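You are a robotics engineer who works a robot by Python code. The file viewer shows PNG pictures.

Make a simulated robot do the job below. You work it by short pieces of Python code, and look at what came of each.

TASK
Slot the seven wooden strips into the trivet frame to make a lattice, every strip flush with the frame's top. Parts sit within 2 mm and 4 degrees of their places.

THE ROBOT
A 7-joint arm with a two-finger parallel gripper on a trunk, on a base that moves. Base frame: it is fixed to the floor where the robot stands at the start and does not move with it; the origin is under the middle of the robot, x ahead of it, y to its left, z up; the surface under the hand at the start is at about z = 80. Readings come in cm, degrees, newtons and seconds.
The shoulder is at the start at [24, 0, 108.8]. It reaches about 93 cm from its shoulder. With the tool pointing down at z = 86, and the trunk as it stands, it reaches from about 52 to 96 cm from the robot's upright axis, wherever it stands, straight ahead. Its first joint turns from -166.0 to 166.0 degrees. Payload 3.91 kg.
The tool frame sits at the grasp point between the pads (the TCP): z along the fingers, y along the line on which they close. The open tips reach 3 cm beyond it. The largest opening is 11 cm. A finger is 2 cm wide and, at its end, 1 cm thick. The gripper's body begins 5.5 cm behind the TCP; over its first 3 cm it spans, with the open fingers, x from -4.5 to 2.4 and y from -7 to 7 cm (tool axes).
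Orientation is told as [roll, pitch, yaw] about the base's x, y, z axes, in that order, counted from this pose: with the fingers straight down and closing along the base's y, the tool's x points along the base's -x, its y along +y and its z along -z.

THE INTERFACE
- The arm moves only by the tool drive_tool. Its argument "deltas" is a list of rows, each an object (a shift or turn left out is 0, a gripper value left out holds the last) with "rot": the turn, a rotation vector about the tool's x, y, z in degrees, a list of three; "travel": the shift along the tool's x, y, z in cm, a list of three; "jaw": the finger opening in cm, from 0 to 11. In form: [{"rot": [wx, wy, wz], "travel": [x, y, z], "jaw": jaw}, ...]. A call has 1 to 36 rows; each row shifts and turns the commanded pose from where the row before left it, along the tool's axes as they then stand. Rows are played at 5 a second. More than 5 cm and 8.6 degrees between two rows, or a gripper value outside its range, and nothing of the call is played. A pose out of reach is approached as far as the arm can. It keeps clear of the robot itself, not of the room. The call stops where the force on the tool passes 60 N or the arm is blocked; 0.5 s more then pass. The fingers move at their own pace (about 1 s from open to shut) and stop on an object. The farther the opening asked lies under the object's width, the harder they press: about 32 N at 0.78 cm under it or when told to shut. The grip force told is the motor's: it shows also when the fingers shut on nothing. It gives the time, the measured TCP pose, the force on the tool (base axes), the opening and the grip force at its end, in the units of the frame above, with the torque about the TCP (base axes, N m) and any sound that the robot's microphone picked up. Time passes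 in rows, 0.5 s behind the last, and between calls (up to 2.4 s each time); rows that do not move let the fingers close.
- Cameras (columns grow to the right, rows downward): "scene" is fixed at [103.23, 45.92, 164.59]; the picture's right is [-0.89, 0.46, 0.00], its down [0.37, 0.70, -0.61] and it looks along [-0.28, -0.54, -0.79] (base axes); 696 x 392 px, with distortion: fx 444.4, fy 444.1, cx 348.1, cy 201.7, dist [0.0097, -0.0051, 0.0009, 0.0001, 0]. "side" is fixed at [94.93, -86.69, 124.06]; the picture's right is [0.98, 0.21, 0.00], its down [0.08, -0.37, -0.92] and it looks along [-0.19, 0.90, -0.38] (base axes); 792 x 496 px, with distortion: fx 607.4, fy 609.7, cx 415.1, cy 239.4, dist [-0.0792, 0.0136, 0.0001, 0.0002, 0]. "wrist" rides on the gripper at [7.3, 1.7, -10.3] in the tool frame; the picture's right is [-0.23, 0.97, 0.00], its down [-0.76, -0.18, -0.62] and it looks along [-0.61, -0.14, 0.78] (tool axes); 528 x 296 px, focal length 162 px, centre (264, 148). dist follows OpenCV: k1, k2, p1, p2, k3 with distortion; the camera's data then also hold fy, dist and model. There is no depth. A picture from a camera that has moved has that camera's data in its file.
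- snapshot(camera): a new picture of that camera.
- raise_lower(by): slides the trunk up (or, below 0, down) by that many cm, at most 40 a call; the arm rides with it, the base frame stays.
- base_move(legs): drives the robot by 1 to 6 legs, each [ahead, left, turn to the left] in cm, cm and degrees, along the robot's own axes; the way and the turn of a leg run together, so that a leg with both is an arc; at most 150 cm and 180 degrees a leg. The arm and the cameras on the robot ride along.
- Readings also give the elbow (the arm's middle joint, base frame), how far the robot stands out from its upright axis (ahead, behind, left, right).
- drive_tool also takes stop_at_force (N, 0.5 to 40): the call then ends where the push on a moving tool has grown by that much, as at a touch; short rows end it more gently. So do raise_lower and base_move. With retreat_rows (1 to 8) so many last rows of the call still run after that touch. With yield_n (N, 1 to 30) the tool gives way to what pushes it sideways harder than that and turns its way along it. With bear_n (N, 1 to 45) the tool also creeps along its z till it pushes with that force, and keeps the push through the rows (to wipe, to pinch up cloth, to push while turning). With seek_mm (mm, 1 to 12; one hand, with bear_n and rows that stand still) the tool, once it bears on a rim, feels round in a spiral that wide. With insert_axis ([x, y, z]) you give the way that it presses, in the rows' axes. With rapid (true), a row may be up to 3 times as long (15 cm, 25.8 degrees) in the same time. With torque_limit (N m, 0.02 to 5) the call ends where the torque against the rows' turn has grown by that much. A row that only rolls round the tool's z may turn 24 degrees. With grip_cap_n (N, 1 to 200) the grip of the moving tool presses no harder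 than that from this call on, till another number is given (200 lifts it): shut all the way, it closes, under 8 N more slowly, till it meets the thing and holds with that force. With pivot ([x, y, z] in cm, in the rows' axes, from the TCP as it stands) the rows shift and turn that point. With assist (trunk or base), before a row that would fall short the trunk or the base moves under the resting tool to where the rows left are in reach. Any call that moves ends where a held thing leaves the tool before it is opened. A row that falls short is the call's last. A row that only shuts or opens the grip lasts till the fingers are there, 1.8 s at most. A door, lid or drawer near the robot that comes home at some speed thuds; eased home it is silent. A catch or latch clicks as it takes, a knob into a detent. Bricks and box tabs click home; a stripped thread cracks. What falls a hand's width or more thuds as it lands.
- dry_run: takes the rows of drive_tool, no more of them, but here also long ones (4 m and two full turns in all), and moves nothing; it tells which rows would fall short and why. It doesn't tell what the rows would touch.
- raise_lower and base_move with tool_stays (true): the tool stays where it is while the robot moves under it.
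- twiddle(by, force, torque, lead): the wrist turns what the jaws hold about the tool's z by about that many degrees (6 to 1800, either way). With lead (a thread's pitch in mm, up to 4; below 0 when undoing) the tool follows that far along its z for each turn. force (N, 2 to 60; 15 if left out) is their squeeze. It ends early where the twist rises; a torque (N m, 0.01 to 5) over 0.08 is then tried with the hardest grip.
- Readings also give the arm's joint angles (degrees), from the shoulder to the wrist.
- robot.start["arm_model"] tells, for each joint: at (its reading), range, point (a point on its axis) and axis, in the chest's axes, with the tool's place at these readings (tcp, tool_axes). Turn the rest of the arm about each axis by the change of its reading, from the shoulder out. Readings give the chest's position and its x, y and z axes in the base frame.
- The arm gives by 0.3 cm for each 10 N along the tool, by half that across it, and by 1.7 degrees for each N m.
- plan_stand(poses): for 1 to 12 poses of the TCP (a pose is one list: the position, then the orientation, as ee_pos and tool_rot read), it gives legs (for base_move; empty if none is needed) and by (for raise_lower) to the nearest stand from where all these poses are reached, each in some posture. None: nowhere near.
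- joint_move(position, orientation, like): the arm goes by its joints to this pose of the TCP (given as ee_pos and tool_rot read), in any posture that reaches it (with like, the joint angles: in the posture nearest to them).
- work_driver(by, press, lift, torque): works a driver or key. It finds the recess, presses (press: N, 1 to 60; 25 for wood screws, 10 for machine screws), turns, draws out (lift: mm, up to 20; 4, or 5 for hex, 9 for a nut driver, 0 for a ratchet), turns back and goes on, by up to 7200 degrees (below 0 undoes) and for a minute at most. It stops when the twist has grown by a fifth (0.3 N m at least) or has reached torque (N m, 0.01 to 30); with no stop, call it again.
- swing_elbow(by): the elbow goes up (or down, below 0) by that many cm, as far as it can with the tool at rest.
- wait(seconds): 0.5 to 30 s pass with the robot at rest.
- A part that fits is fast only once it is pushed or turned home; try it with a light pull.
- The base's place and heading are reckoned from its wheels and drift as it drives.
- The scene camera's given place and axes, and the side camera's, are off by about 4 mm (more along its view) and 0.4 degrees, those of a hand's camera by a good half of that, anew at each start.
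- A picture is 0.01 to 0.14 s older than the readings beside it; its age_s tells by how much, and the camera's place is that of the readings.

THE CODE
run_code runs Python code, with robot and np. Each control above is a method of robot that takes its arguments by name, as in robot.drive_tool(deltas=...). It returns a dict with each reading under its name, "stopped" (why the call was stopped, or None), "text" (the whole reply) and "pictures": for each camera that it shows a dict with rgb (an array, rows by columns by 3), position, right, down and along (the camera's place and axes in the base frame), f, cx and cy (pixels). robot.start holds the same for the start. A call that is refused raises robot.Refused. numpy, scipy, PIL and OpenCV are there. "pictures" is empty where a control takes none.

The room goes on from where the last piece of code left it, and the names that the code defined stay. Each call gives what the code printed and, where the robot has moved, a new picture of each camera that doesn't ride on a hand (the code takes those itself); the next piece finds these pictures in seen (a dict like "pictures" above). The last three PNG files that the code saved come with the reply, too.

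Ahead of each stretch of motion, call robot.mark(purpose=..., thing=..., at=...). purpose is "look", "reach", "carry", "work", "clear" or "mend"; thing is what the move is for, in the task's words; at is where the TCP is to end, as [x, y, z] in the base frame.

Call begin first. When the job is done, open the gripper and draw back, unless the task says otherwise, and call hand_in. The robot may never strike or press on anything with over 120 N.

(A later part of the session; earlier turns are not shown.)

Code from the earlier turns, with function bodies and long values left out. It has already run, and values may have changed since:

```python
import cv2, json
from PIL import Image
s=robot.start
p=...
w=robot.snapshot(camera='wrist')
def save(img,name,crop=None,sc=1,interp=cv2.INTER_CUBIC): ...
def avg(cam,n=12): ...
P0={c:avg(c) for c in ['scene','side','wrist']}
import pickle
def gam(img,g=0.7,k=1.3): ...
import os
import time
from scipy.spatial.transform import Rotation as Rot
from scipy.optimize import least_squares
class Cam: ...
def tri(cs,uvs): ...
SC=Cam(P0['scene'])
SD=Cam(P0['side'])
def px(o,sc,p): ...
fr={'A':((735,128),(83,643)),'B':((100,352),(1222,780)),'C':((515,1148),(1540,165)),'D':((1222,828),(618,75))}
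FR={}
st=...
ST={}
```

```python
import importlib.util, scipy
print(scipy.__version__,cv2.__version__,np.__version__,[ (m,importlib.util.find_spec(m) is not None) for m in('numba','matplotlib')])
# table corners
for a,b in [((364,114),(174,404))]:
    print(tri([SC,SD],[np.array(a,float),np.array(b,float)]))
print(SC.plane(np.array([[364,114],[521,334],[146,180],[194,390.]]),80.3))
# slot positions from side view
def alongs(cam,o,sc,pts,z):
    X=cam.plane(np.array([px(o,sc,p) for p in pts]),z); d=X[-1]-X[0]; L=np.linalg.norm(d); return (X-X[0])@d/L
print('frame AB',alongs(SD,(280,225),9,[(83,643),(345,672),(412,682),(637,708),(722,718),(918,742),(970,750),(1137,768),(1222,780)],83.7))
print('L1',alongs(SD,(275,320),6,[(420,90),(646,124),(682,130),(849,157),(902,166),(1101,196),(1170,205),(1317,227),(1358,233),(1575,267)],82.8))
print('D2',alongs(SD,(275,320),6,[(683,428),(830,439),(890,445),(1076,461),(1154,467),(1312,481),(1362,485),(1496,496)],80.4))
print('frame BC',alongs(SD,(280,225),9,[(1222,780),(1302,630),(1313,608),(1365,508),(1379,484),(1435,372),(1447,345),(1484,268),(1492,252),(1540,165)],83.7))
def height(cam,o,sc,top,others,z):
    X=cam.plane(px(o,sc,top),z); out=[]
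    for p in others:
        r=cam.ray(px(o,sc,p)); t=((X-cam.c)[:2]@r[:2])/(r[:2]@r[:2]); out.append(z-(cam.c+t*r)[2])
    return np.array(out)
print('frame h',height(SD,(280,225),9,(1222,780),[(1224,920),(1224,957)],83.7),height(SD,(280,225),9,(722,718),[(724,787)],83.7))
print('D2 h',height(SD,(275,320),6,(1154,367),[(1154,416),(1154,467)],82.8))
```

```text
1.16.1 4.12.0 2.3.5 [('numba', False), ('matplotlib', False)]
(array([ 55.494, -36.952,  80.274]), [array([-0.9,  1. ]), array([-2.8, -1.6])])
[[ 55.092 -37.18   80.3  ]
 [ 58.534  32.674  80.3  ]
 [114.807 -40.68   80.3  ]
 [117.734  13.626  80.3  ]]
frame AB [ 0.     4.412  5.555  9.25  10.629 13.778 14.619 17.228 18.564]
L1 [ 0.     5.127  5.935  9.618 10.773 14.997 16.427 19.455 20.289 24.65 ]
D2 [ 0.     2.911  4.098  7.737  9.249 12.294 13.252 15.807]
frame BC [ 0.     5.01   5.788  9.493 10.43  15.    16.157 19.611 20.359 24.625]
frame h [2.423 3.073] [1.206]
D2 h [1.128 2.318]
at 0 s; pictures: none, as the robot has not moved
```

```python
src=r'''
import scipy.sparse as sp, scipy.sparse.linalg as spl
def Rz(a):
    a=np.radians(a); c,s_=np.cos(a),np.sin(a); return np.array([[c,-s_,0],[s_,c,0],[0,0,1.]])
def segs(L,cs,ws):
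    e=[-L/2]
    for c,w in zip(cs,ws): e+=[c-w/2,c+w/2]
    e.append(L/2); return e
def XS(p): return [p['x%d'%i] for i in range(3)],[p['wx%d'%i] for i in range(3)]
def YS(p): return [p['y%d'%i] for i in range(4)],[p['wy%d'%i] for i in range(4)]
def boxes_of(n,p):
    LX,LY,T,H=p['LX'],p['LY'],p['T'],p['H']; h=H/2; B=[]
    if n=='F':
        ex=segs(LX-2*T,*XS(p)); ey=segs(LY,*YS(p))
        for a,b in((-LY/2,-LY/2+T),(LY/2-T,LY/2)):
            for i in range(7):
                B.append([ex[i],a,-H,ex[i+1],b,0 if i%2==0 else -h])
        for a,b in((-LX/2,-LX/2+T),(LX/2-T,LX/2)):
            for i in range(9):
                B.append([a,ey[i],-H,b,ey[i+1],0 if i%2==0 else -h])
        B.append([-LX/2,-LY/2,-H-p['Hb'],LX/2,LY/2,-H])
    elif n[0]=='L':
        t=p['t'+n]/2; e=segs(LY-2*T-p['cs'],*YS(p)); L=LY+p['dL']
        for i in range(9): B.append([e[i],-t,-H,e[i+1],t,0 if i%2==0 else -h])
        B+= [[-L/2,-t,-h,e[0],t,0],[e[-1],-t,-h,L/2,t,0]]
    elif n[0]=='D':
        t=p['t'+n]/2; e=segs(LX-2*T-p['cs'],*XS(p)); L=LX+p['dL']
        for i in range(7): B.append([e[i],-t,-H if i%2==0 else -h,e[i+1],t,0])
        B+= [[-L/2,-t,-h,e[0],t,0],[e[-1],-t,-h,L/2,t,0]]
    return np.array(B)
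CORN=np.array([[i,j,k] for i in(0,1) for j in(0,1) for k in(0,1)],float)
def scene_boxes(v,p):
    O=[];E=[];I=[]
    for k,(n,fn) in enumerate(v['objs']):
        R,t=fn(p); B=boxes_of(n,p)
        O.append(B[:,:3]@R.T+t); E.append(R[None]*(B[:,3:]-B[:,:3])[:,None,:]); I+= [k]*len(B)
    return np.concatenate(O),np.concatenate(E),np.array(I)
def raster(cam,O,E,S,pad=6):
    Hh,Ww=cam.img.shape[:2]
    C=O[:,None,:]+np.einsum('bij,cj->bci',E,CORN); dz=(C-cam.c)@cam.R[2]; U=cam.proj(C)
    lo=U.min(1); hi=U.max(1); bad=dz.min(1)<1.0; lo[bad]=1e4; hi[bad]=-1e4
    x0,y0=np.maximum(np.floor(lo.min(0))-pad,0).astype(int); x1,y1=np.minimum(np.ceil(hi.max(0))+pad,[Ww,Hh]).astype(int)
    w,h=x1-x0,y1-y0
    Z=np.full((h*S,w*S),1e9,np.float32); Lb=np.full((h*S,w*S),-1,np.int32)
    for b in range(len(O)):
        if bad[b]: continue
        a0=max(int((lo[b,0]-x0)*S)-2,0);a1=min(int((hi[b,0]-x0)*S)+3,w*S);b0=max(int((lo[b,1]-y0)*S)-2,0);b1=min(int((hi[b,1]-y0)*S)+3,h*S)
        if a1<=a0 or b1<=b0: continue
        uu,vv=np.meshgrid(x0+(np.arange(a0,a1)+.5)/S,y0+(np.arange(b0,b1)+.5)/S)
        Ei=np.linalg.inv(E[b]); r=cam.ray(np.stack([uu,vv],-1))@Ei.T; o=Ei@(cam.c-O[b])
        t0=(0-o)/r; t1=(1-o)/r; tn=np.minimum(t0,t1); tf=np.maximum(t0,t1).min(-1); ax=tn.argmax(-1); tn=tn.max(-1)
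        m=(tn<tf)&(tn<Z[b0:b1,a0:a1])
        Z[b0:b1,a0:a1][m]=tn[m]; Lb[b0:b1,a0:a1][m]=b*3+ax[m]
    return Z,Lb,(x0,y0,w,h)
def blurmat(n,sig):
    k=np.exp(-np.arange(-3,4)**2/(2*sig*sig)); k/=k.sum(); ks=[i for i in range(7) if k[i]>2e-3]
    M=sp.diags([np.full(n-abs(i-3),k[i]) for i in ks],[i-3 for i in ks]).tocsr()
    return sp.diags(1/np.asarray(M.sum(1)).ravel())@M
def linmat(n,g):
    x=np.arange(n)/g; i=x.astype(int); f=x-i; m=i.max()+2
    return sp.csr_matrix((np.r_[1-f,f],(np.r_[np.arange(n),np.arange(n)],np.r_[i,i+1])),shape=(n,m))
def linearize(v,p,names,want=False):
    cam=v['cam'](p); S=v.get('S',4); O,E,I=scene_boxes(v,p); Z,Lb,(x0,y0,w,h)=raster(cam,O,E,S)
    nb=len(O); nl=nb*3
    img=cam.img[y0:y0+h,x0:x0+w].astype(float).reshape(-1,3)
    L2=Lb.copy(); L2[Lb<0]=nl
    on=[n for n,_ in v['objs']]
    if 'F' in on:
        fb=np.where(I==on.index('F'))[0][-1]; L2[Lb==fb*3+2]=nl+1
    pix=((np.arange(h*S)//S)[:,None]*w+(np.arange(w*S)//S)[None,:])
    fg=L2<nl
    Cov=sp.csr_matrix((np.full(fg.sum(),1./S/S),(pix[fg],L2[fg])),shape=(w*h,nl))
    cb=[(L2==nl+k).reshape(h,S,w,S).mean((1,3)).ravel() for k in(0,1)]
    m=cv2.dilate((cb[0]+cb[1]<0.99).reshape(h,w).astype(np.uint8),cv2.getStructuringElement(cv2.MORPH_ELLIPSE,(9,9)))>0
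    if v.get('band'):
        l0=L2[S//2::S,S//2::S].astype(np.float32); k=np.ones((v['band'],)*2,np.uint8); m&=cv2.dilate(l0,k)!=cv2.erode(l0,k)
    if v.get('mask') is not None: m&=v['mask'][y0:y0+h,x0:x0+w]
    idx=np.flatnonzero(m)
    G=sp.kron(blurmat(h,v['sig']),blurmat(w,v['sig'])).tocsr()[idx]
    g=v.get('g',5); My,Mx=linmat(h,g),linmat(w,g); Bg=sp.kron(My,Mx).tocsr(); ny,nx=My.shape[1],Mx.shape[1]
    A=(G@sp.hstack([Cov,sp.diags(cb[0])@Bg,sp.diags(cb[1])@Bg])).tocsc()
    D=lambda n: sp.diags([np.ones(n-1),-np.ones(n-1)],[0,1],shape=(n-1,n))
    Dg=sp.vstack([sp.kron(D(ny),sp.eye(nx)),sp.kron(sp.eye(ny),D(nx))]); Lg=Dg.T@Dg
    grp=np.repeat(I,3)*3+np.tile(np.arange(3),nb); same=(grp[:,None]==grp[None]).astype(float); Lf=np.eye(nl)-same/same.sum(1)[:,None]
    Reg=sp.block_diag([sp.csr_matrix(Lf)*0.5,Lg*0.3,Lg*0.3])+1e-6*sp.eye(A.shape[1])
    y=img[idx]; wt=np.ones(len(idx)); sc=v.get('sc',8.)
    for it in range(3):
        AW=A.T@sp.diags(wt); col=spl.splu((AW@A+Reg).tocsc()).solve(AW@y); res=y-A@col
        r2=(res**2).mean(1); wt=1/(1+r2/sc**2)
    cost=np.log1p(r2/sc**2)*sc**2
    out={'cost':cost.sum(),'n':len(idx),'rms':np.sqrt(cost.mean())}
    if want:
        syn=img.copy()*0.5; syn[idx]=A@col; cm=np.zeros(w*h); cm[idx]=cost
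        out.update(syn=syn.reshape(h,w,3),img=img.reshape(h,w,3),roi=(x0,y0,w,h),cm=cm.reshape(h,w))
    if not names: return out
    ng=nx*ny; bgs=[Bg@col[nl:nl+ng],Bg@col[nl+ng:]]
    def colour(i,j):
        l=L2[i,j]; c=col[np.minimum(l,nl-1)].copy()
        for k in(0,1): q=l==nl+k; c[q]=bgs[k][pix[i[q],j[q]]]
        return c
    EP=[];DC=[];AX=[];P1=[];P2=[]
    for ax,(di,dj) in enumerate(((0,1),(1,0))):
        i,j=np.nonzero(L2[:h*S-di,:w*S-dj]!=L2[di:,dj:])
        DC.append((colour(i,j)-colour(i+di,j+dj))/S); near=Z[i,j]<=Z[i+di,j+dj]
        EP.append(np.stack([np.where(near,i,i+di),np.where(near,j,j+dj)],1)); AX.append(np.full(len(i),ax)); P1.append(pix[i,j]); P2.append(pix[i+di,j+dj])
    EP,DC,AX,P1,P2=map(np.concatenate,(EP,DC,AX,P1,P2)); ne=len(AX); ar=np.arange(ne)
    uv=np.stack([x0+(EP[:,1]+.5)/S,y0+(EP[:,0]+.5)/S],1); X=cam.c+cam.ray(uv)*Z[EP[:,0],EP[:,1]][:,None]; bi=Lb[EP[:,0],EP[:,1]]//3
    abc=np.einsum('nij,nj->ni',np.linalg.inv(E)[bi],X-O[bi]); u0=cam.proj(X)[ar,AX]
    Mv=np.zeros((ne,len(names)))
    for k,n in enumerate(names):
        q=dict(p); q[n]+=1e-3; O2,E2,_=scene_boxes(v,q); c2=v['cam'](q)
        if np.array_equal(O2,O) and np.array_equal(E2,E) and np.array_equal(c2.R,cam.R) and np.array_equal(c2.c,cam.c) and c2.fx==cam.fx and c2.cx==cam.cx and c2.cy==cam.cy and np.array_equal(c2.d,cam.d): continue
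        Mv[:,k]=(c2.proj(O2[bi]+np.einsum('nij,nj->ni',E2[bi],abc))[ar,AX]-u0)/1e-3
    act=np.flatnonzero(np.abs(Mv).max(0)>0)
    Sp=G@sp.csr_matrix((np.full(2*ne,.5),(np.r_[P1,P2],np.r_[ar,ar])),shape=(w*h,ne))
    Hs=np.zeros((len(names),)*2); gr=np.zeros(len(names)); AW=A.T@sp.diags(wt); lu=spl.splu((AW@A+Reg).tocsc())
    for c in range(3):
        J=Sp@(Mv[:,act]*DC[:,c:c+1]); AJ=AW@J
        Hs[np.ix_(act,act)]+=J.T@(J*wt[:,None])-0.8*AJ.T@lu.solve(AJ); gr[act]+=J.T@(wt*res[:,c])
    k=v.get('w',1.)/(max(out['rms'],2.)**2*30)
    out['H']=Hs*k; out['g']=gr*k
    return out
def fit(views,p,names,its=6,verbose=True):
    for it in range(its):
        Hs=np.diag([1/PR[n][1]**2 for n in names]); g=np.array([(PR[n][0]-p[n])/PR[n][1]**2 for n in names]); r=[]
        for v in views:
            o=linearize(v,p,names); Hs+=o['H']; g+=o['g']; r.append(o['rms'])
        d=np.linalg.solve(Hs,g)
        for n,x in zip(names,d): p[n]+=x*(1.3 if it<its-1 else 1)
        if verbose: print(it,np.array(r),'step %.3f'%np.abs(d).max(),names[np.abs(d).argmax()])
        if np.abs(d).max()<0.003: break
    return dict(zip(names,np.sqrt(np.diag(np.linalg.inv(Hs)))))
def overlay(v,p,name,sc=4,crop=None,g=True):
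    cam=v['cam'](p); O,E,I=scene_boxes(v,p); Z,Lb,(x0,y0,w,h)=raster(cam,O,E,sc)
    im=cam.img[y0:y0+h,x0:x0+w].astype(np.float32); im=cv2.resize(gam(im) if g else im,None,fx=sc,fy=sc,interpolation=cv2.INTER_CUBIC)
    K=np.where(Lb<0,-1,I[Lb//3]*3+Lb%3); e=np.zeros(K.shape,bool)
    e[:,1:]|=(K[:,1:]!=K[:,:-1])|(np.abs(Z[:,1:]-Z[:,:-1])>.8); e[1:]|=(K[1:]!=K[:-1])|(np.abs(Z[1:]-Z[:-1])>.8)
    im[e]=im[e]*.4+np.array([0,255,255])*.6
    if crop: im=im[max(crop[1]-y0,0)*sc:(crop[3]-y0)*sc,max(crop[0]-x0,0)*sc:(crop[2]-x0)*sc]
    save(im,name)
'''
open('lib.py','w').write(src); exec(src)
PR={}
def addp(n,v,s): PR[n]=(v,s); p[n]=v
p={}
for n,v in dict(LX=18.65,LY=24.7,T=1.4,H=2.4,Hb=.62,cs=.1,dL=0,x0=-4.32,x1=.66,x2=4.94,wx0=1.15,wx1=1.42,wx2=.87,y0=-6.83,y1=-2.15,y2=3.38,y3=7.55,wy0=.85,wy1=1.15,wy2=1.43,wy3=.85,tL1=1.3,tL2=.8,tL3=1.1,tD1=.8,tD2=1.1,tD3=1.3,tD4=.8).items(): addp(n,v,.3)
addp('z0',80.4,.5)
for c in('scene','side'):
    for i in range(3): addp(c+'r%d'%i,0,.3); addp(c+'t%d'%i,0,.3 if i<2 else .6)
def fixcam(c,pic): return lambda p: Cam(pic,[p[c+'r%d'%i] for i in range(3)],[p[c+'t%d'%i] for i in range(3)])
def ontable(n,key=None):
    key=key or n
    return (n,lambda p:(Rz(p[key+'a']),np.array([p[key+'x'],p[key+'y'],p['z0']+p['H']+(p['Hb'] if n=='F' else 0)])))
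addp('Fx',71.06,3);addp('Fy',-3.02,3);addp('Fa',-2.5,5)
for k,(a,b) in ST.items():
    m=(a+b)/2; d=b-a; an=np.degrees(np.arctan2(d[1],d[0]))+(180 if k in('D1','D3') else 0)
    addp(k+'x',m[0],3);addp(k+'y',m[1],3);addp(k+'a',an,5)
# first a point fit for the cameras
pn=[n for n in p if n.startswith(('scene','side')) or (n[-1] in 'xya' and n[0] in 'FLD')]+['z0']
def rs(x):
    q=dict(p); q.update(zip(pn,x)); r=[(q[n]-PR[n][0])/PR[n][1]*.5 for n in pn]
    c1,c2=fixcam('scene',P0['scene'])(q),fixcam('side',P0['side'])(q)
    R,t=ontable('F')[1](q)
    for k,sg in zip('ABCD',[(-1,-1),(1,-1),(1,1),(-1,1)]):
        X=R@[sg[0]*q['LX']/2,sg[1]*q['LY']/2,0]+t; r+=list(c1.proj(X)-px((305,150),9,fr[k][0]))+list(c2.proj(X)-px((280,225),9,fr[k][1]))
    for k,v in st.items():
        R,t=ontable(k)[1](q); L=q['LY'] if k[0]=='L' else q['LX']
        for sg,(a,b) in zip((1,-1) if k in('D1','D3') else(-1,1),v):
            X=R@[sg*L/2,0,0]+t; r+=list(c1.proj(X)-px((150,110),4,a))+list(c2.proj(X)-px((270,220),4,b))
    return np.array(r)
o=least_squares(rs,[p[n] for n in pn]); p.update(zip(pn,o.x)); print(np.sqrt((o.fun**2).mean()),{n:round(float(p[n]),2) for n in pn})
ALL=['F','L1','L2','L3','D1','D2','D3','D4']
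V0=[dict(cam=fixcam(c,P0[c]),objs=[ontable(n) for n in ALL],sig=sg) for c,sg in(('scene',.7),('side',.55))]
t=time.time(); sd=fit(V0,p,list(p),its=5); print(time.time()-t)
print({n:(round(float(p[n]),3),round(float(sd[n]),3)) for n in p})
overlay(V0[0],p,'a.png',5);overlay(V0[1],p,'b.png',4)
```

```text
0.4633163352518375 {'scener0': 0.19, 'scenet0': -0.02, 'scener1': 0.36, 'scenet1': 0.01, 'scener2': -0.03, 'scenet2': 0.42, 'sider0': 0.2, 'sidet0': -0.02, 'sider1': -0.2, 'sidet1': -0.15, 'sider2': 0.06, 'sidet2': 0.06, 'Fx': 71.56, 'Fy': -3.07, 'Fa': -2.4, 'D1x': 78.01, 'D1y': -34.02, 'D1a': 173.41, 'D2x': 87.77, 'D2y': -28.47, 'D2a': 3.28, 'L1x': 84.61, 'L1y': -22.37, 'L1a': -4.49, 'D3x': 96.03, 'D3y': 12.38, 'D3a': 168.47, 'D4x': 100.64, 'D4y': -5.62, 'D4a': 91.31, 'L2x': 104.1, 'L2y': -21.68, 'L2a': 82.07, 'L3x': 113.23, 'L3y': -3.08, 'L3a': 88.79, 'z0': 80.27}
0 [3.451 4.467] step 0.432 D3a
1 [3.072 3.679] step 0.234 D3a
2 [3.011 3.459] step 0.079 D3a
3 [2.997 3.431] step 0.018 sidet2
4 [2.997 3.43 ] step 0.007 wx2
5.398024797439575
{'LX': (18.725, 0.08), 'LY': (24.721, 0.105), 'T': (1.396, 0.008), 'H': (2.338, 0.011), 'Hb': (0.951, 0.008), 'cs': (0.123, 0.018), 'dL': (-0.049, 0.013), 'x0': (-4.38, 0.02), 'x1': (0.611, 0.007), 'x2': (4.892, 0.022), 'wx0': (1.231, 0.015), 'wx1': (1.526, 0.014), 'wx2': (0.952, 0.014), 'y0': (-6.862, 0.03), 'y1': (-2.164, 0.012), 'y2': (3.438, 0.017), 'y3': (7.621, 0.034), 'wy0': (0.856, 0.013), 'wy1': (1.183, 0.014), 'wy2': (1.448, 0.016), 'wy3': (0.907, 0.016), 'tL1': (1.439, 0.011), 'tL2': (0.809, 0.008), 'tL3': (1.108, 0.01), 'tD1': (0.759, 0.014), 'tD2': (1.079, 0.012), 'tD3': (1.383, 0.023), 'tD4': (0.8, 0.016), 'z0': (80.315, 0.251), 'scener0': (0.255, 0.045), 'scenet0': (0.061, 0.268), 'scener1': (0.377, 0.093), 'scenet1': (-0.046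, 0.252), 'scener2': (-0.123, 0.12), 'scenet2': (0.197, 0.44), 'sider0': (0.051, 0.015), 'sidet0': (0.049, 0.264), 'sider1': (-0.209, 0.133), 'sidet1': (-0.045, 0.242), 'sider2': (-0.213, 0.057), 'sidet2': (0.005, 0.427), 'Fx': (71.59, 0.232), 'Fy': (-2.987, 0.294), 'Fa': (-2.612, 0.144), 'D1x': (77.97, 0.222), 'D1y': (-33.943, 0.303), 'D1a': (173.145, 0.15), 'D2x': (87.747, 0.219), 'D2y': (-28.377, 0.29), 'D2a': (3.634, 0.151), 'L1x': (84.607, 0.219), 'L1y': (-22.226, 0.286), 'L1a': (-4.586, 0.148), 'D3x': (96.116, 0.241), 'D3y': (12.594, 0.295), 'D3a': (167.484, 0.163), 'D4x': (100.707, 0.232), 'D4y': (-5.635, 0.278), 'D4a': (91.169, 0.156), 'L2x': (104.1, 0.233), 'L2y': (-21.73, 0.278), 'L2a': (82.043, 0.146), 'L3x': (113.282, 0.254), 'L3y': (-3.053, 0.276), 'L3a': (88.864, 0.147)}
at 0 s; pictures: a.png, b.png
```

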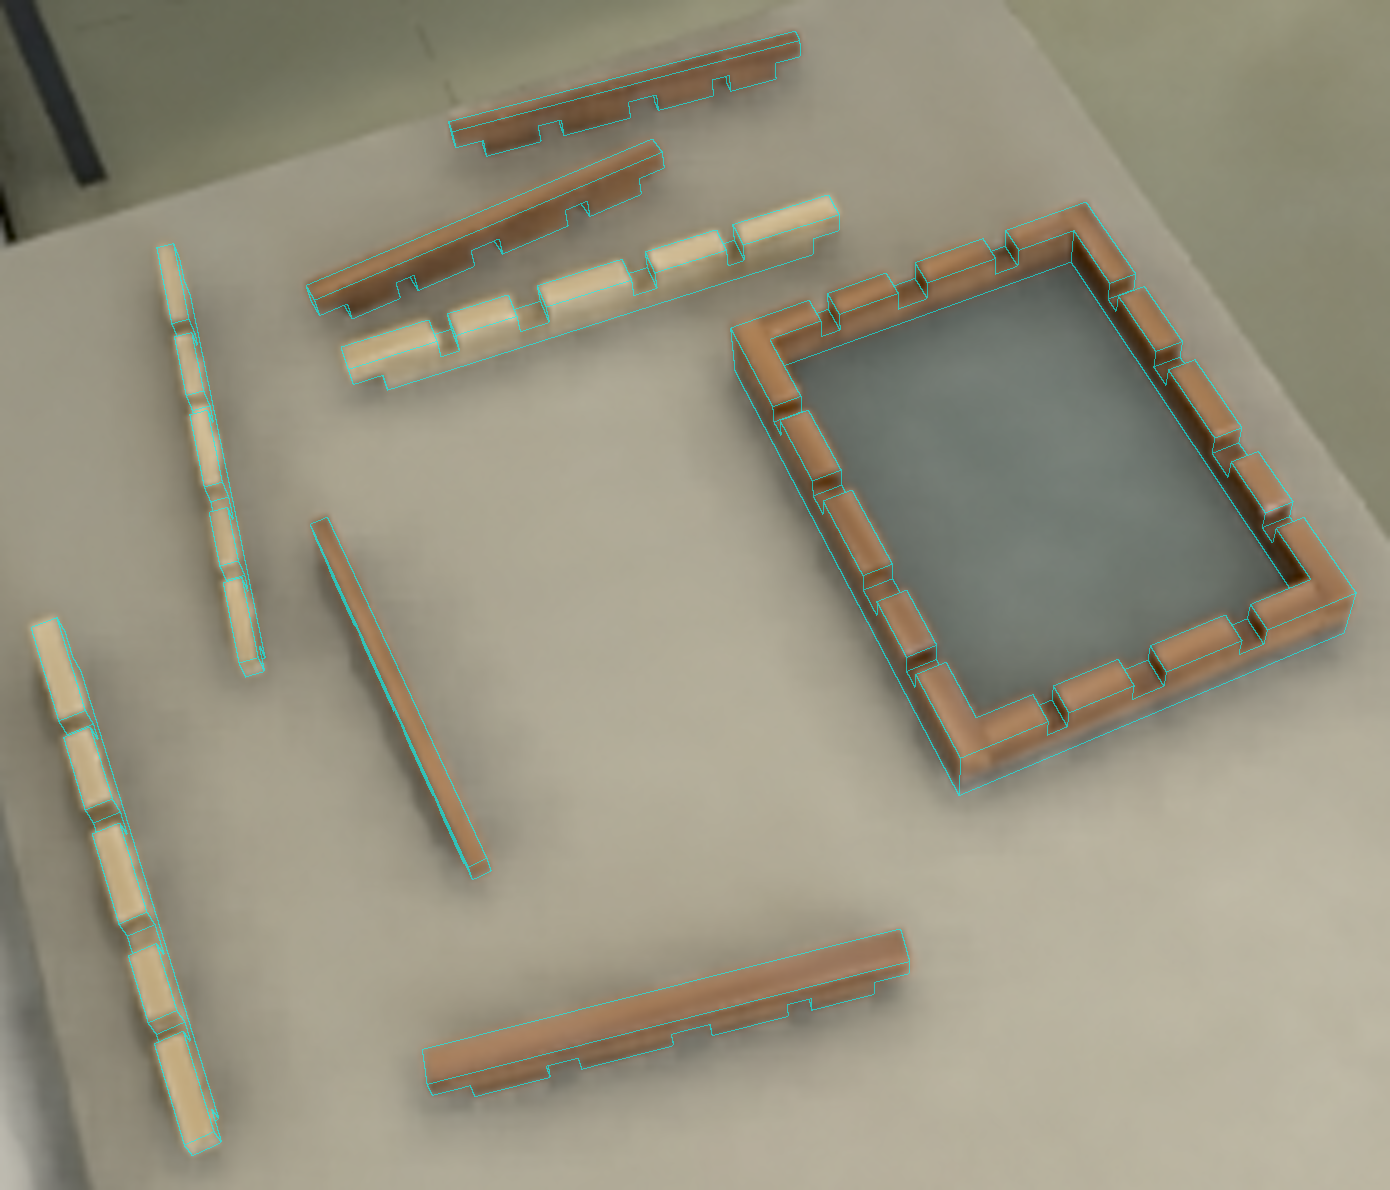

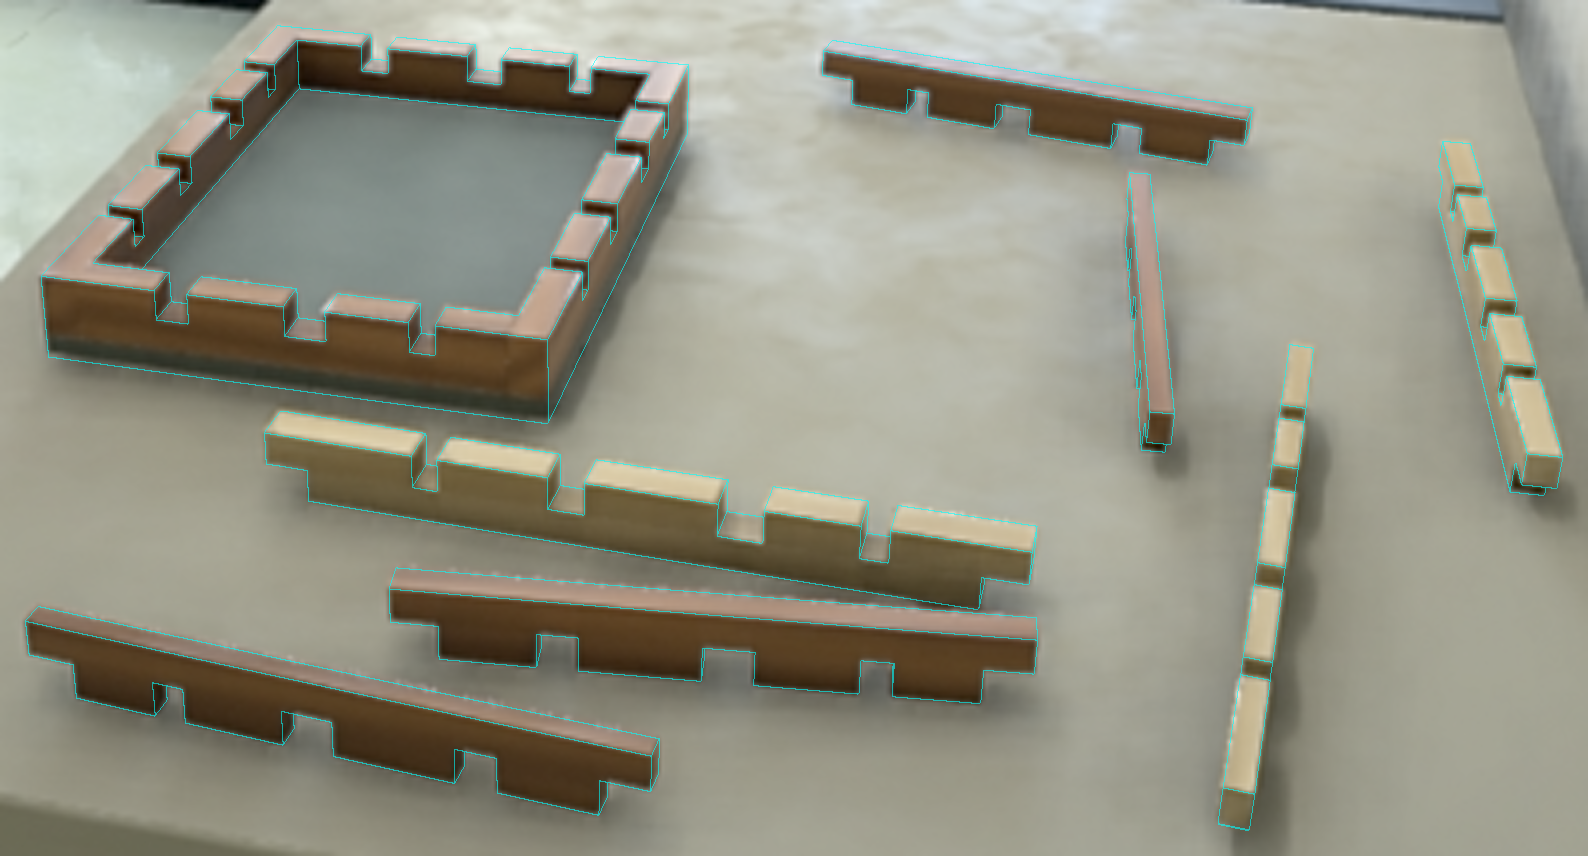

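```python
src=open('lib.py').read()
src=src.replace("B.append([ex[i],a,-H,ex[i+1],b,0 if i%2==0 else -h])","B.append([ex[i],a,-H-p['gF'],ex[i+1],b,0 if i%2==0 else -h-p['nF']])")
src=src.replace("B.append([a,ey[i],-H,b,ey[i+1],0 if i%2==0 else -h])","B.append([a,ey[i],-H-p['gF'],b,ey[i+1],0 if i%2==0 else -h-p['nF']])")
src=src.replace("LX/2,LY/2,-H])","LX/2,LY/2,-H-p['gF']])")
src=src.replace("B.append([e[i],-t,-H,e[i+1],t,0 if i%2==0 else -h])","B.append([e[i],-t,-H,e[i+1],t,0 if i%2==0 else -h-p['nS']])")
src=src.replace("-H if i%2==0 else -h,","-H if i%2==0 else -h+p['nS'],")
src=src.replace("img=cam.img[y0:y0+h,x0:x0+w].astype(float).reshape(-1,3)","ga=v.get('gamma',1.); img=(cam.img[y0:y0+h,x0:x0+w].astype(float).reshape(-1,3)/100)**ga*100/ga")
open('lib.py','w').write(src); exec(src)
addp('gF',.2,.3); addp('nF',0,.2); addp('nS',0,.2)
GEO='LX LY T H Hb gF nF nS cs dL x0 x1 x2 wx0 wx1 wx2 y0 y1 y2 y3 wy0 wy1 wy2 wy3 tL1 tL2 tL3 tD1 tD2 tD3 tD4'.split()
def show(q,ns,sd=None): print(' '.join('%s=%.3f'%(n,q[n])+('(%.3f)'%sd[n] if sd and n in sd else '') for n in ns))
for ga in(1,2.2):
    for v in V0:
        v['gamma']=ga; r=[]
        sg=[.3,.45,.55,.65,.75,.9]
        for s_ in sg: v['sig']=s_; r.append(linearize(v,p,[])['rms'])
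        print(ga,np.array(r)); v['sig']=sg[int(np.argmin(r))]
    fit(V0,p,list(p),its=5,verbose=False); print([linearize(v,p,[])['rms'] for v in V0]); show(p,GEO+['z0'])
for n in ALL[1:]:
    out=[]
    for fl in(0,180):
        q=dict(p); q[n+'a']+=fl
        out.append([round(linearize(dict(v,objs=[ontable(n)]),q,[])['rms'],2) for v in V0])
    print(n,out)
def rect(cam,R,t,ext,res=40):
    xs=np.arange(ext[0],ext[1],1/res); ys=np.arange(ext[3],ext[2],-1/res); X,Y=np.meshgrid(xs,ys)
    uv=cam.proj(np.stack([X,Y,0*X],-1)@R.T+t).astype(np.float32)-.5
    return cv2.remap(cam.img.astype(np.float32),uv[...,0],uv[...,1],cv2.INTER_CUBIC)
rows=[]
for v in V0:
    ims=[]
    for fl in(0,180):
        q=dict(p); q['D4a']+=fl; o=linearize(dict(v,objs=[ontable('D4')],gamma=1),q,[],True); ims.append(o['syn'])
    im=np.hstack([ims[0],o['img'],ims[1]]); rows.append(im)
save(gam(rows[0]),'a.png',None,11);save(gam(rows[1]),'b.png',None,14)
```

```text
1 [3.248 3.089 3.012 3.017 3.064 3.165]
1 [3.892 3.658 3.541 3.574 3.694 3.927]
[np.float64(2.947516236869134), np.float64(3.4113699908483732)]
LX=18.722 LY=24.725 T=1.393 H=2.340 Hb=0.964 gF=-0.018 nF=0.034 nS=0.043 cs=0.123 dL=-0.042 x0=-4.382 x1=0.608 x2=4.891 wx0=1.234 wx1=1.526 wx2=0.950 y0=-6.865 y1=-2.164 y2=3.441 y3=7.626 wy0=0.855 wy1=1.184 wy2=1.443 wy3=0.903 tL1=1.438 tL2=0.811 tL3=1.109 tD1=0.763 tD2=1.083 tD3=1.374 tD4=0.784 z0=80.307
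2.2 [2.22  2.099 2.039 2.039 2.072 2.145]
2.2 [2.722 2.581 2.549 2.613 2.713 2.884]
[np.float64(2.031614520904166), np.float64(2.3493181045102407)]
LX=18.760 LY=24.729 T=1.368 H=2.399 Hb=0.991 gF=-0.020 nF=0.013 nS=0.018 cs=0.160 dL=-0.002 x0=-4.397 x1=0.610 x2=4.877 wx0=1.188 wx1=1.487 wx2=0.905 y0=-6.891 y1=-2.197 y2=3.401 y3=7.588 wy0=0.936 wy1=1.251 wy2=1.522 wy3=0.969 tL1=1.373 tL2=0.787 tL3=1.103 tD1=0.745 tD2=1.016 tD3=1.322 tD4=0.745 z0=80.101
L1 [[np.float64(2.97), np.float64(2.58)], [np.float64(4.58), np.float64(4.55)]]
L2 [[np.float64(2.38), np.float64(2.98)], [np.float64(3.3), np.float64(5.15)]]
L3 [[np.float64(2.25), np.float64(2.75)], [np.float64(3.97), np.float64(4.86)]]
D1 [[np.float64(1.15), np.float64(1.35)], [np.float64(1.24), np.float64(1.72)]]
D2 [[np.float64(1.17), np.float64(1.68)], [np.float64(1.28), np.float64(2.01)]]
D3 [[np.float64(1.78), np.float64(2.52)], [np.float64(1.82), np.float64(3.1)]]
D4 [[np.float64(1.69), np.float64(1.74)], [np.float64(1.68), np.float64(1.89)]]
at 0 s; pictures: a.png, b.png
```

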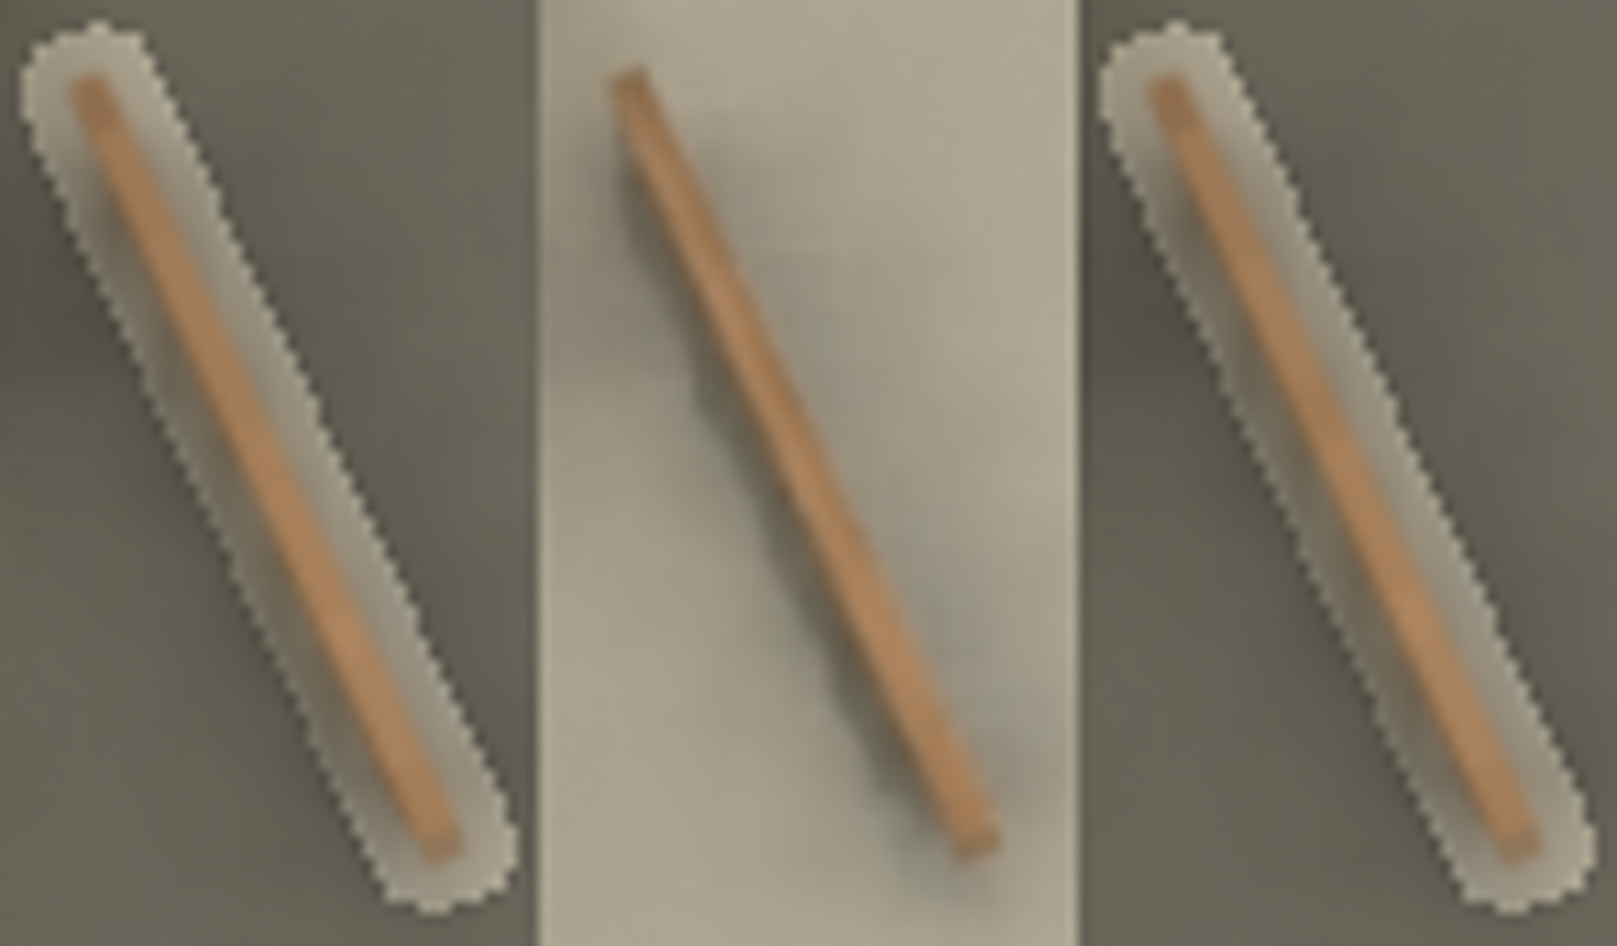

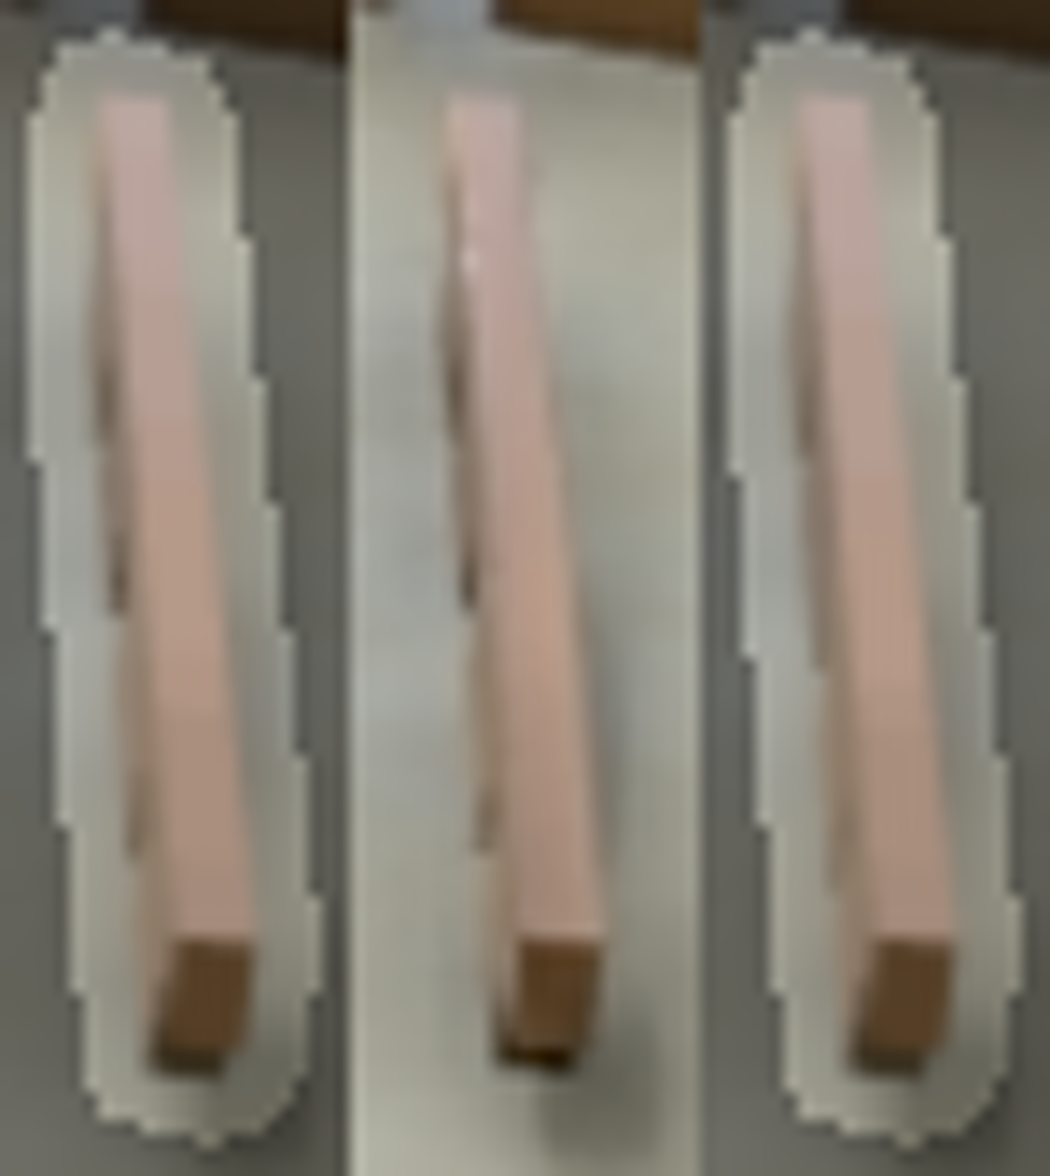

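```python
for v,s_ in zip(V0,(.62,.55)): v['gamma']=1.6; v['sig']=s_
for n,v in dict(gF=0,dL=0).items(): addp(n,v,.002)
PR['z0']=(80.1,.5)
fit(V0,p,list(p),its=5,verbose=False); show(p,list(p))
SC=V0[0]['cam'](p);SD=V0[1]['cam'](p)
save(gam(P0['scene']['rgb'],.55),'a.png',(100,0,260,392),4)
save(gam(P0['side']['rgb']),'b.png',(520,0,792,496),3)
save(gam(P0['side']['rgb'],.55),'c.png',(270,0,410,140),8)
```

```text
LX=18.753 LY=24.734 T=1.380 H=2.374 Hb=0.977 cs=0.133 dL=-0.000 x0=-4.393 x1=0.608 x2=4.887 wx0=1.208 wx1=1.500 wx2=0.932 y0=-6.886 y1=-2.187 y2=3.412 y3=7.601 wy0=0.900 wy1=1.232 wy2=1.501 wy3=0.938 tL1=1.404 tL2=0.799 tL3=1.109 tD1=0.751 tD2=1.051 tD3=1.360 tD4=0.769 z0=80.092 scener0=0.334 scenet0=0.040 scener1=0.288 scenet1=-0.047 scener2=-0.051 scenet2=0.170 sider0=0.101 sidet0=0.035 sider1=-0.164 sidet1=-0.014 sider2=-0.228 sidet2=0.055 Fx=71.467 Fy=-2.884 Fa=-2.604 D1x=77.852 D1y=-33.833 D1a=173.183 D2x=87.659 D2y=-28.264 D2a=3.652 L1x=84.521 L1y=-22.109 L1a=-4.561 D3x=96.012 D3y=12.724 D3a=167.532 D4x=100.615 D4y=-5.481 D4a=91.300 L2x=104.042 L2y=-21.589 L2a=82.080 L3x=113.221 L3y=-2.908 L3a=88.861 gF=-0.000 nF=0.021 nS=0.029
at 0 s; pictures: a.png, b.png, c.png
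```

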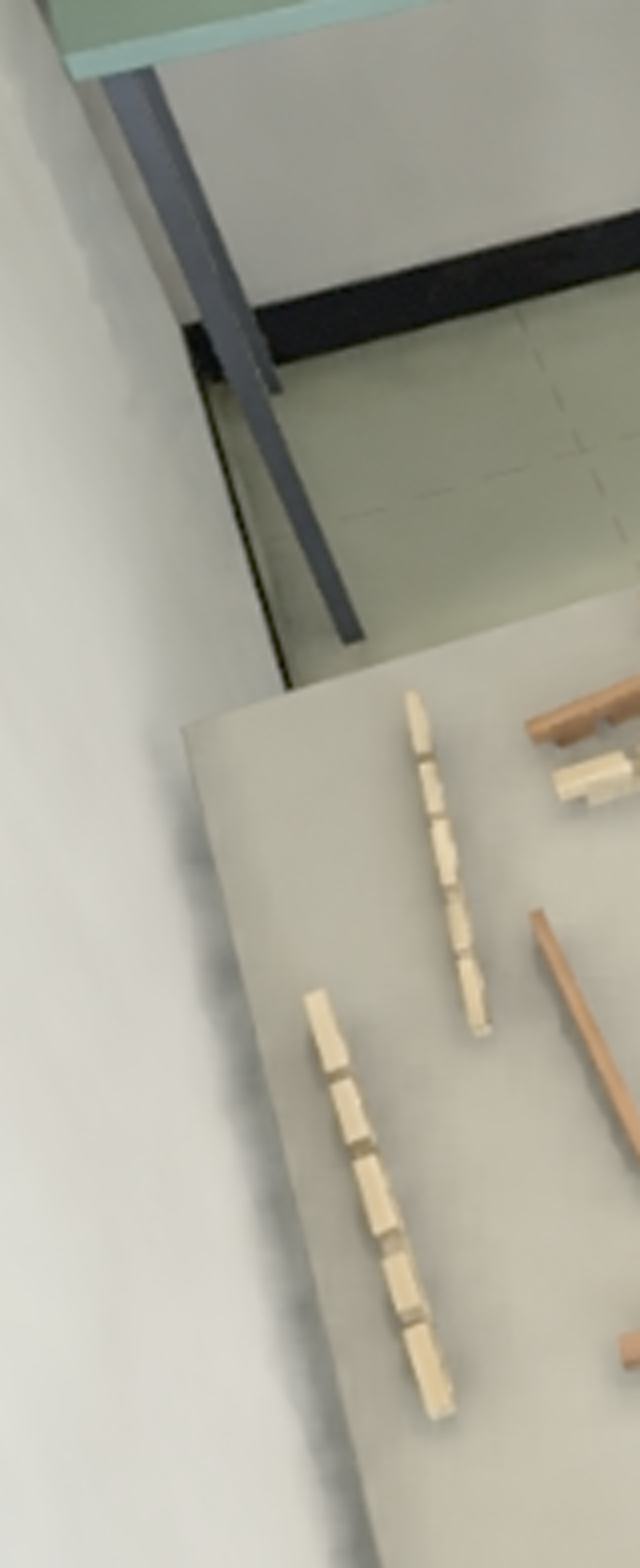

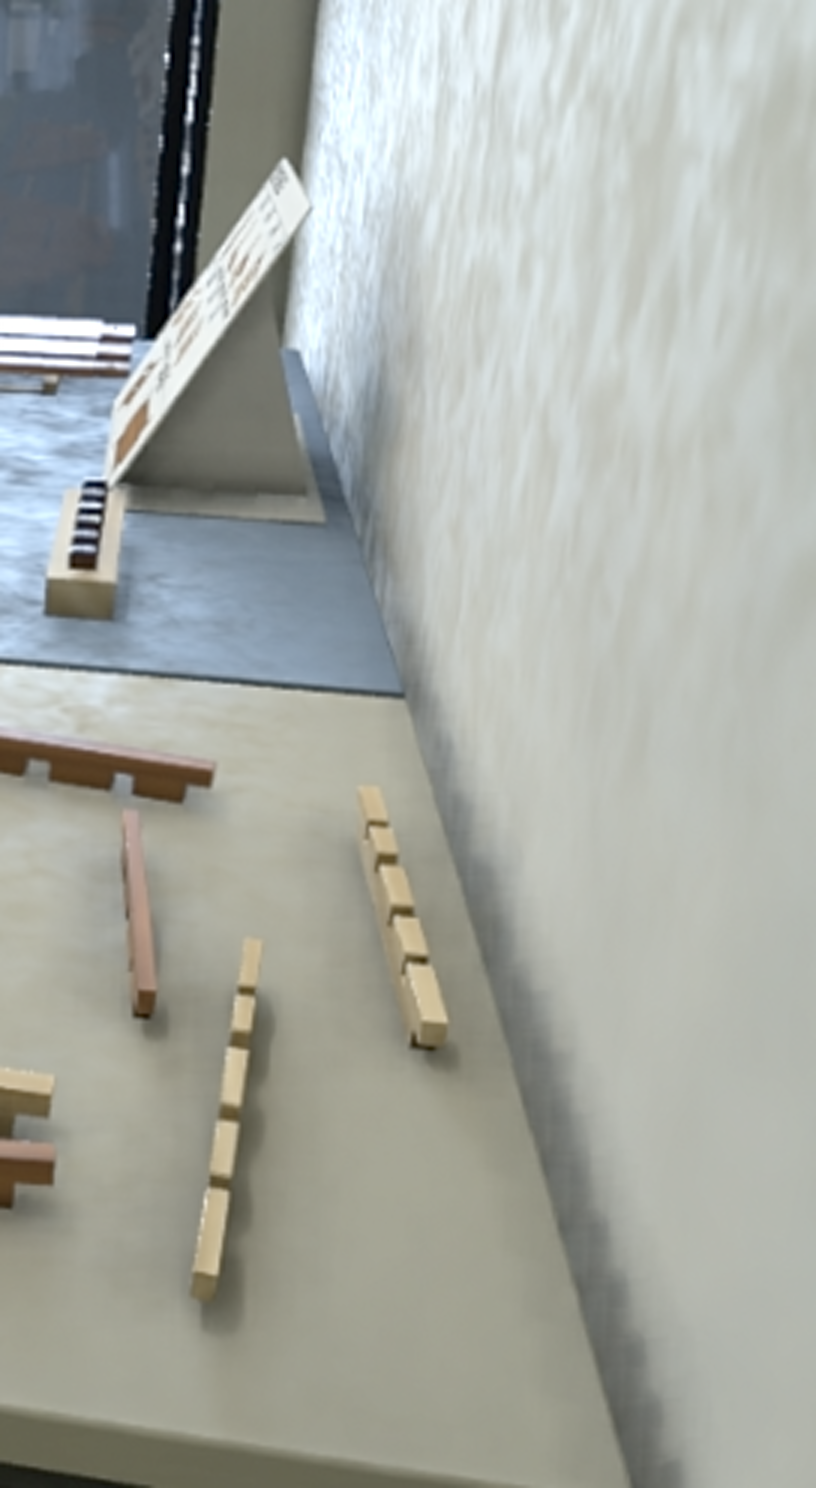

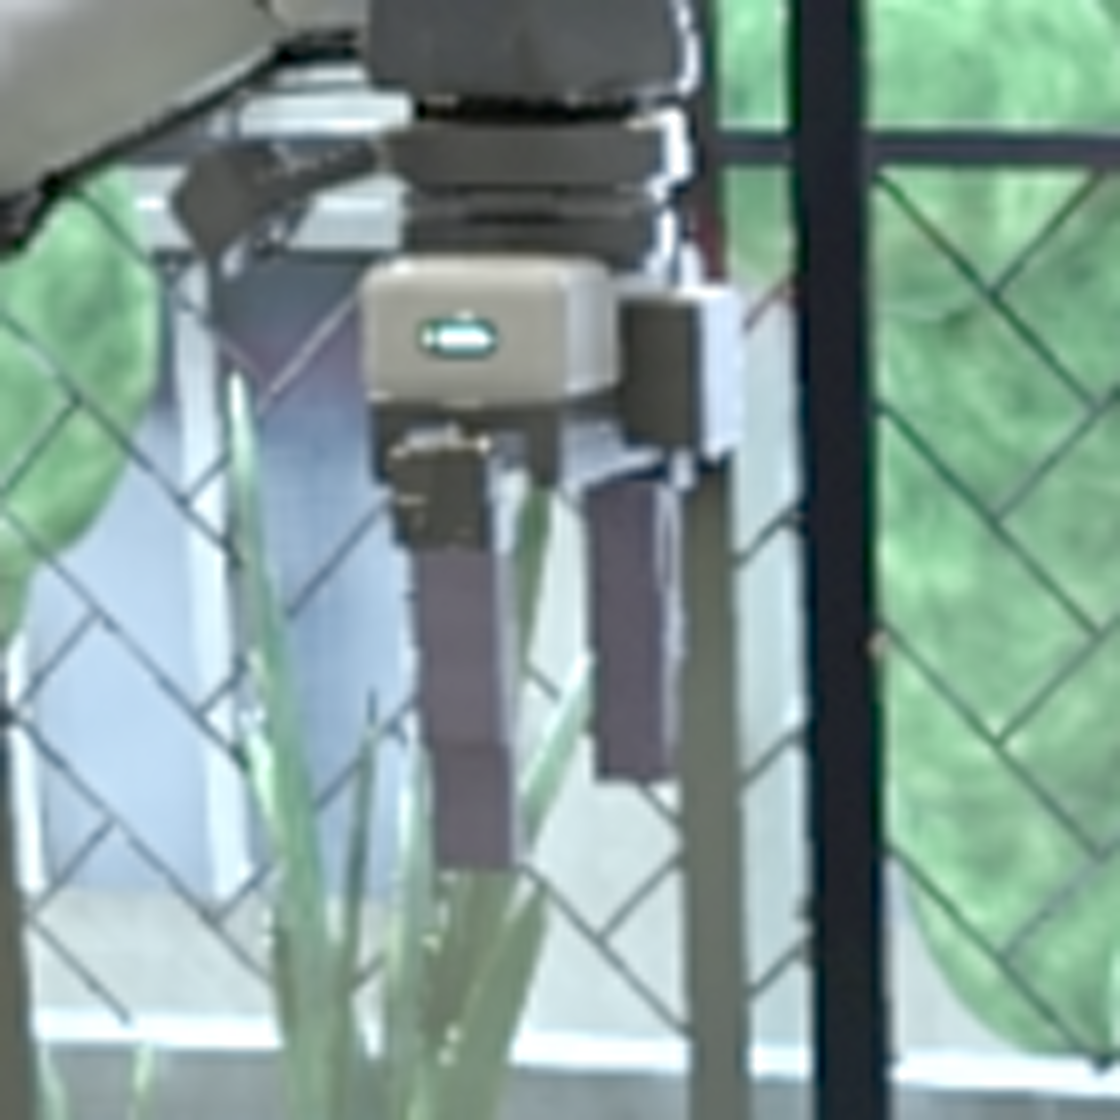

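```python
z0=p['z0']
print('table far edge',SC.plane(np.array([px((100,0),4,q) for q in[(183,730),(383,1560)]]),z0), SD.plane(np.array([px((520,0),3,q) for q in[(632,1480),(405,696),(298,351)]]),z0))
for zb in(0,6,8,10): print('baseboard wall-side edge',zb,SC.plane(np.array([px((100,0),4,q) for q in[(180,327),(286,689)]]),zb))
print('baseboard floor edge',SC.plane(np.array([px((100,0),4,q) for q in[(204,384),(293,688),(640,268)]]),0))
print('bb height',height(SC,(100,0),4,(636,269),[(636,210)],0))
for q in[(180,327),(75,85),(35,2)]:
    r=SC.ray(px((100,0),4,q)); print([SC.c+r*(y-SC.c[1])/r[1] for y in(-160,-170)])
for q in[(322,0),(285,340)]:
    r=SD.ray(px((520,0),3,q)); print([SD.c+r*(y-SD.c[1])/r[1] for y in(200,220,240)])
print('floor far',SD.plane(np.array([[210,214],[340,229.]]),0))
# tool-frame wrist camera
R0=np.diag([-1.,1,-1])
def Rtool(rpy): return Rot.from_euler('xyz',rpy,degrees=True).as_matrix()@R0
W=Cam(P0['wrist']); Rt=Rtool(s['tool_rot']); tp=np.array(s['ee_pos'])
wc=Rt.T@(W.c-tp); wR=W.R@Rt; print(wc,wR)
def wtool(uv,ax,val):
    r=Rt.T@W.ray(np.array(uv,float)); return wc+r*(val-wc[ax])/r[ax]
for nm,q in dict(railL=(290,374),railR=(762,305),railL2=(243,456),railR2=(828,388),bodyL=(155,590),bodyR=(985,585),tipR=(648,200),tipR2=(668,196),tipL=(412,252),tipL2=(396,253)).items():
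    print(nm,wtool(np.array(q)/2,0,1.0 if nm.startswith('tip') else 2.3))
save(gam(P0['scene']['rgb'],.5),'a.png',(520,80,696,270),6)
save(P0['wrist']['rgb'],'b.png',None,3)
```

```text
table far edge [[115.69  -39.622  80.092]
 [118.012  13.922  80.092]] [[115.802 -38.767  80.092]
 [118.87   30.317  80.092]
 [124.137 149.211  80.092]]
baseboard wall-side edge 0 [[ 111.614 -198.72     0.   ]
 [ 115.032 -121.503    0.   ]]
baseboard wall-side edge 6 [[ 111.304 -189.8      6.   ]
 [ 114.598 -115.4      6.   ]]
baseboard wall-side edge 8 [[ 111.201 -186.827    8.   ]
 [ 114.453 -113.365    8.   ]]
baseboard wall-side edge 10 [[ 111.098 -183.853   10.   ]
 [ 114.308 -111.331   10.   ]]
baseboard floor edge [[ 111.32  -184.15     0.   ]
 [ 114.232 -121.269    0.   ]
 [  46.969 -180.875    0.   ]]
bb height [-9.952]
[array([ 110.27 , -160.   ,   26.045]), array([ 110.617, -170.   ,   19.318])]
[array([ 109.87 , -160.   ,   58.044]), array([ 110.198, -170.   ,   52.872])]
[array([ 110.117, -160.   ,   67.463]), array([ 110.456, -170.   ,   62.749])]
[array([128.372, 200.   , 120.844]), array([130.704, 220.   , 120.62 ]), array([133.036, 240.   , 120.396])]
[array([128.326, 200.   ,  72.196]), array([130.655, 220.   ,  68.578]), array([132.984, 240.   ,  64.959])]
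floor far [[-95.046 221.455   0.   ]
 [-10.194 213.288   0.   ]]
[  7.35    1.782 -10.373] [[-0.226  0.974 -0.002]
 [-0.762 -0.178 -0.623]
 [-0.607 -0.139  0.782]]
railL [ 2.3   -5.488 -5.248]
railR [ 2.3    5.358 -5.504]
railL2 [ 2.3   -5.204 -7.309]
railR2 [ 2.3    5.27  -7.425]
bodyL [ 2.3   -5.142 -9.31 ]
bodyR [ 2.3    5.17  -9.673]
tipR [1.    5.542 2.831]
tipR2 [1.    6.35  2.805]
tipL [ 1.    -5.199  2.676]
tipL2 [ 1.    -6.096  2.926]
at 0 s; pictures: a.png, b.png
```

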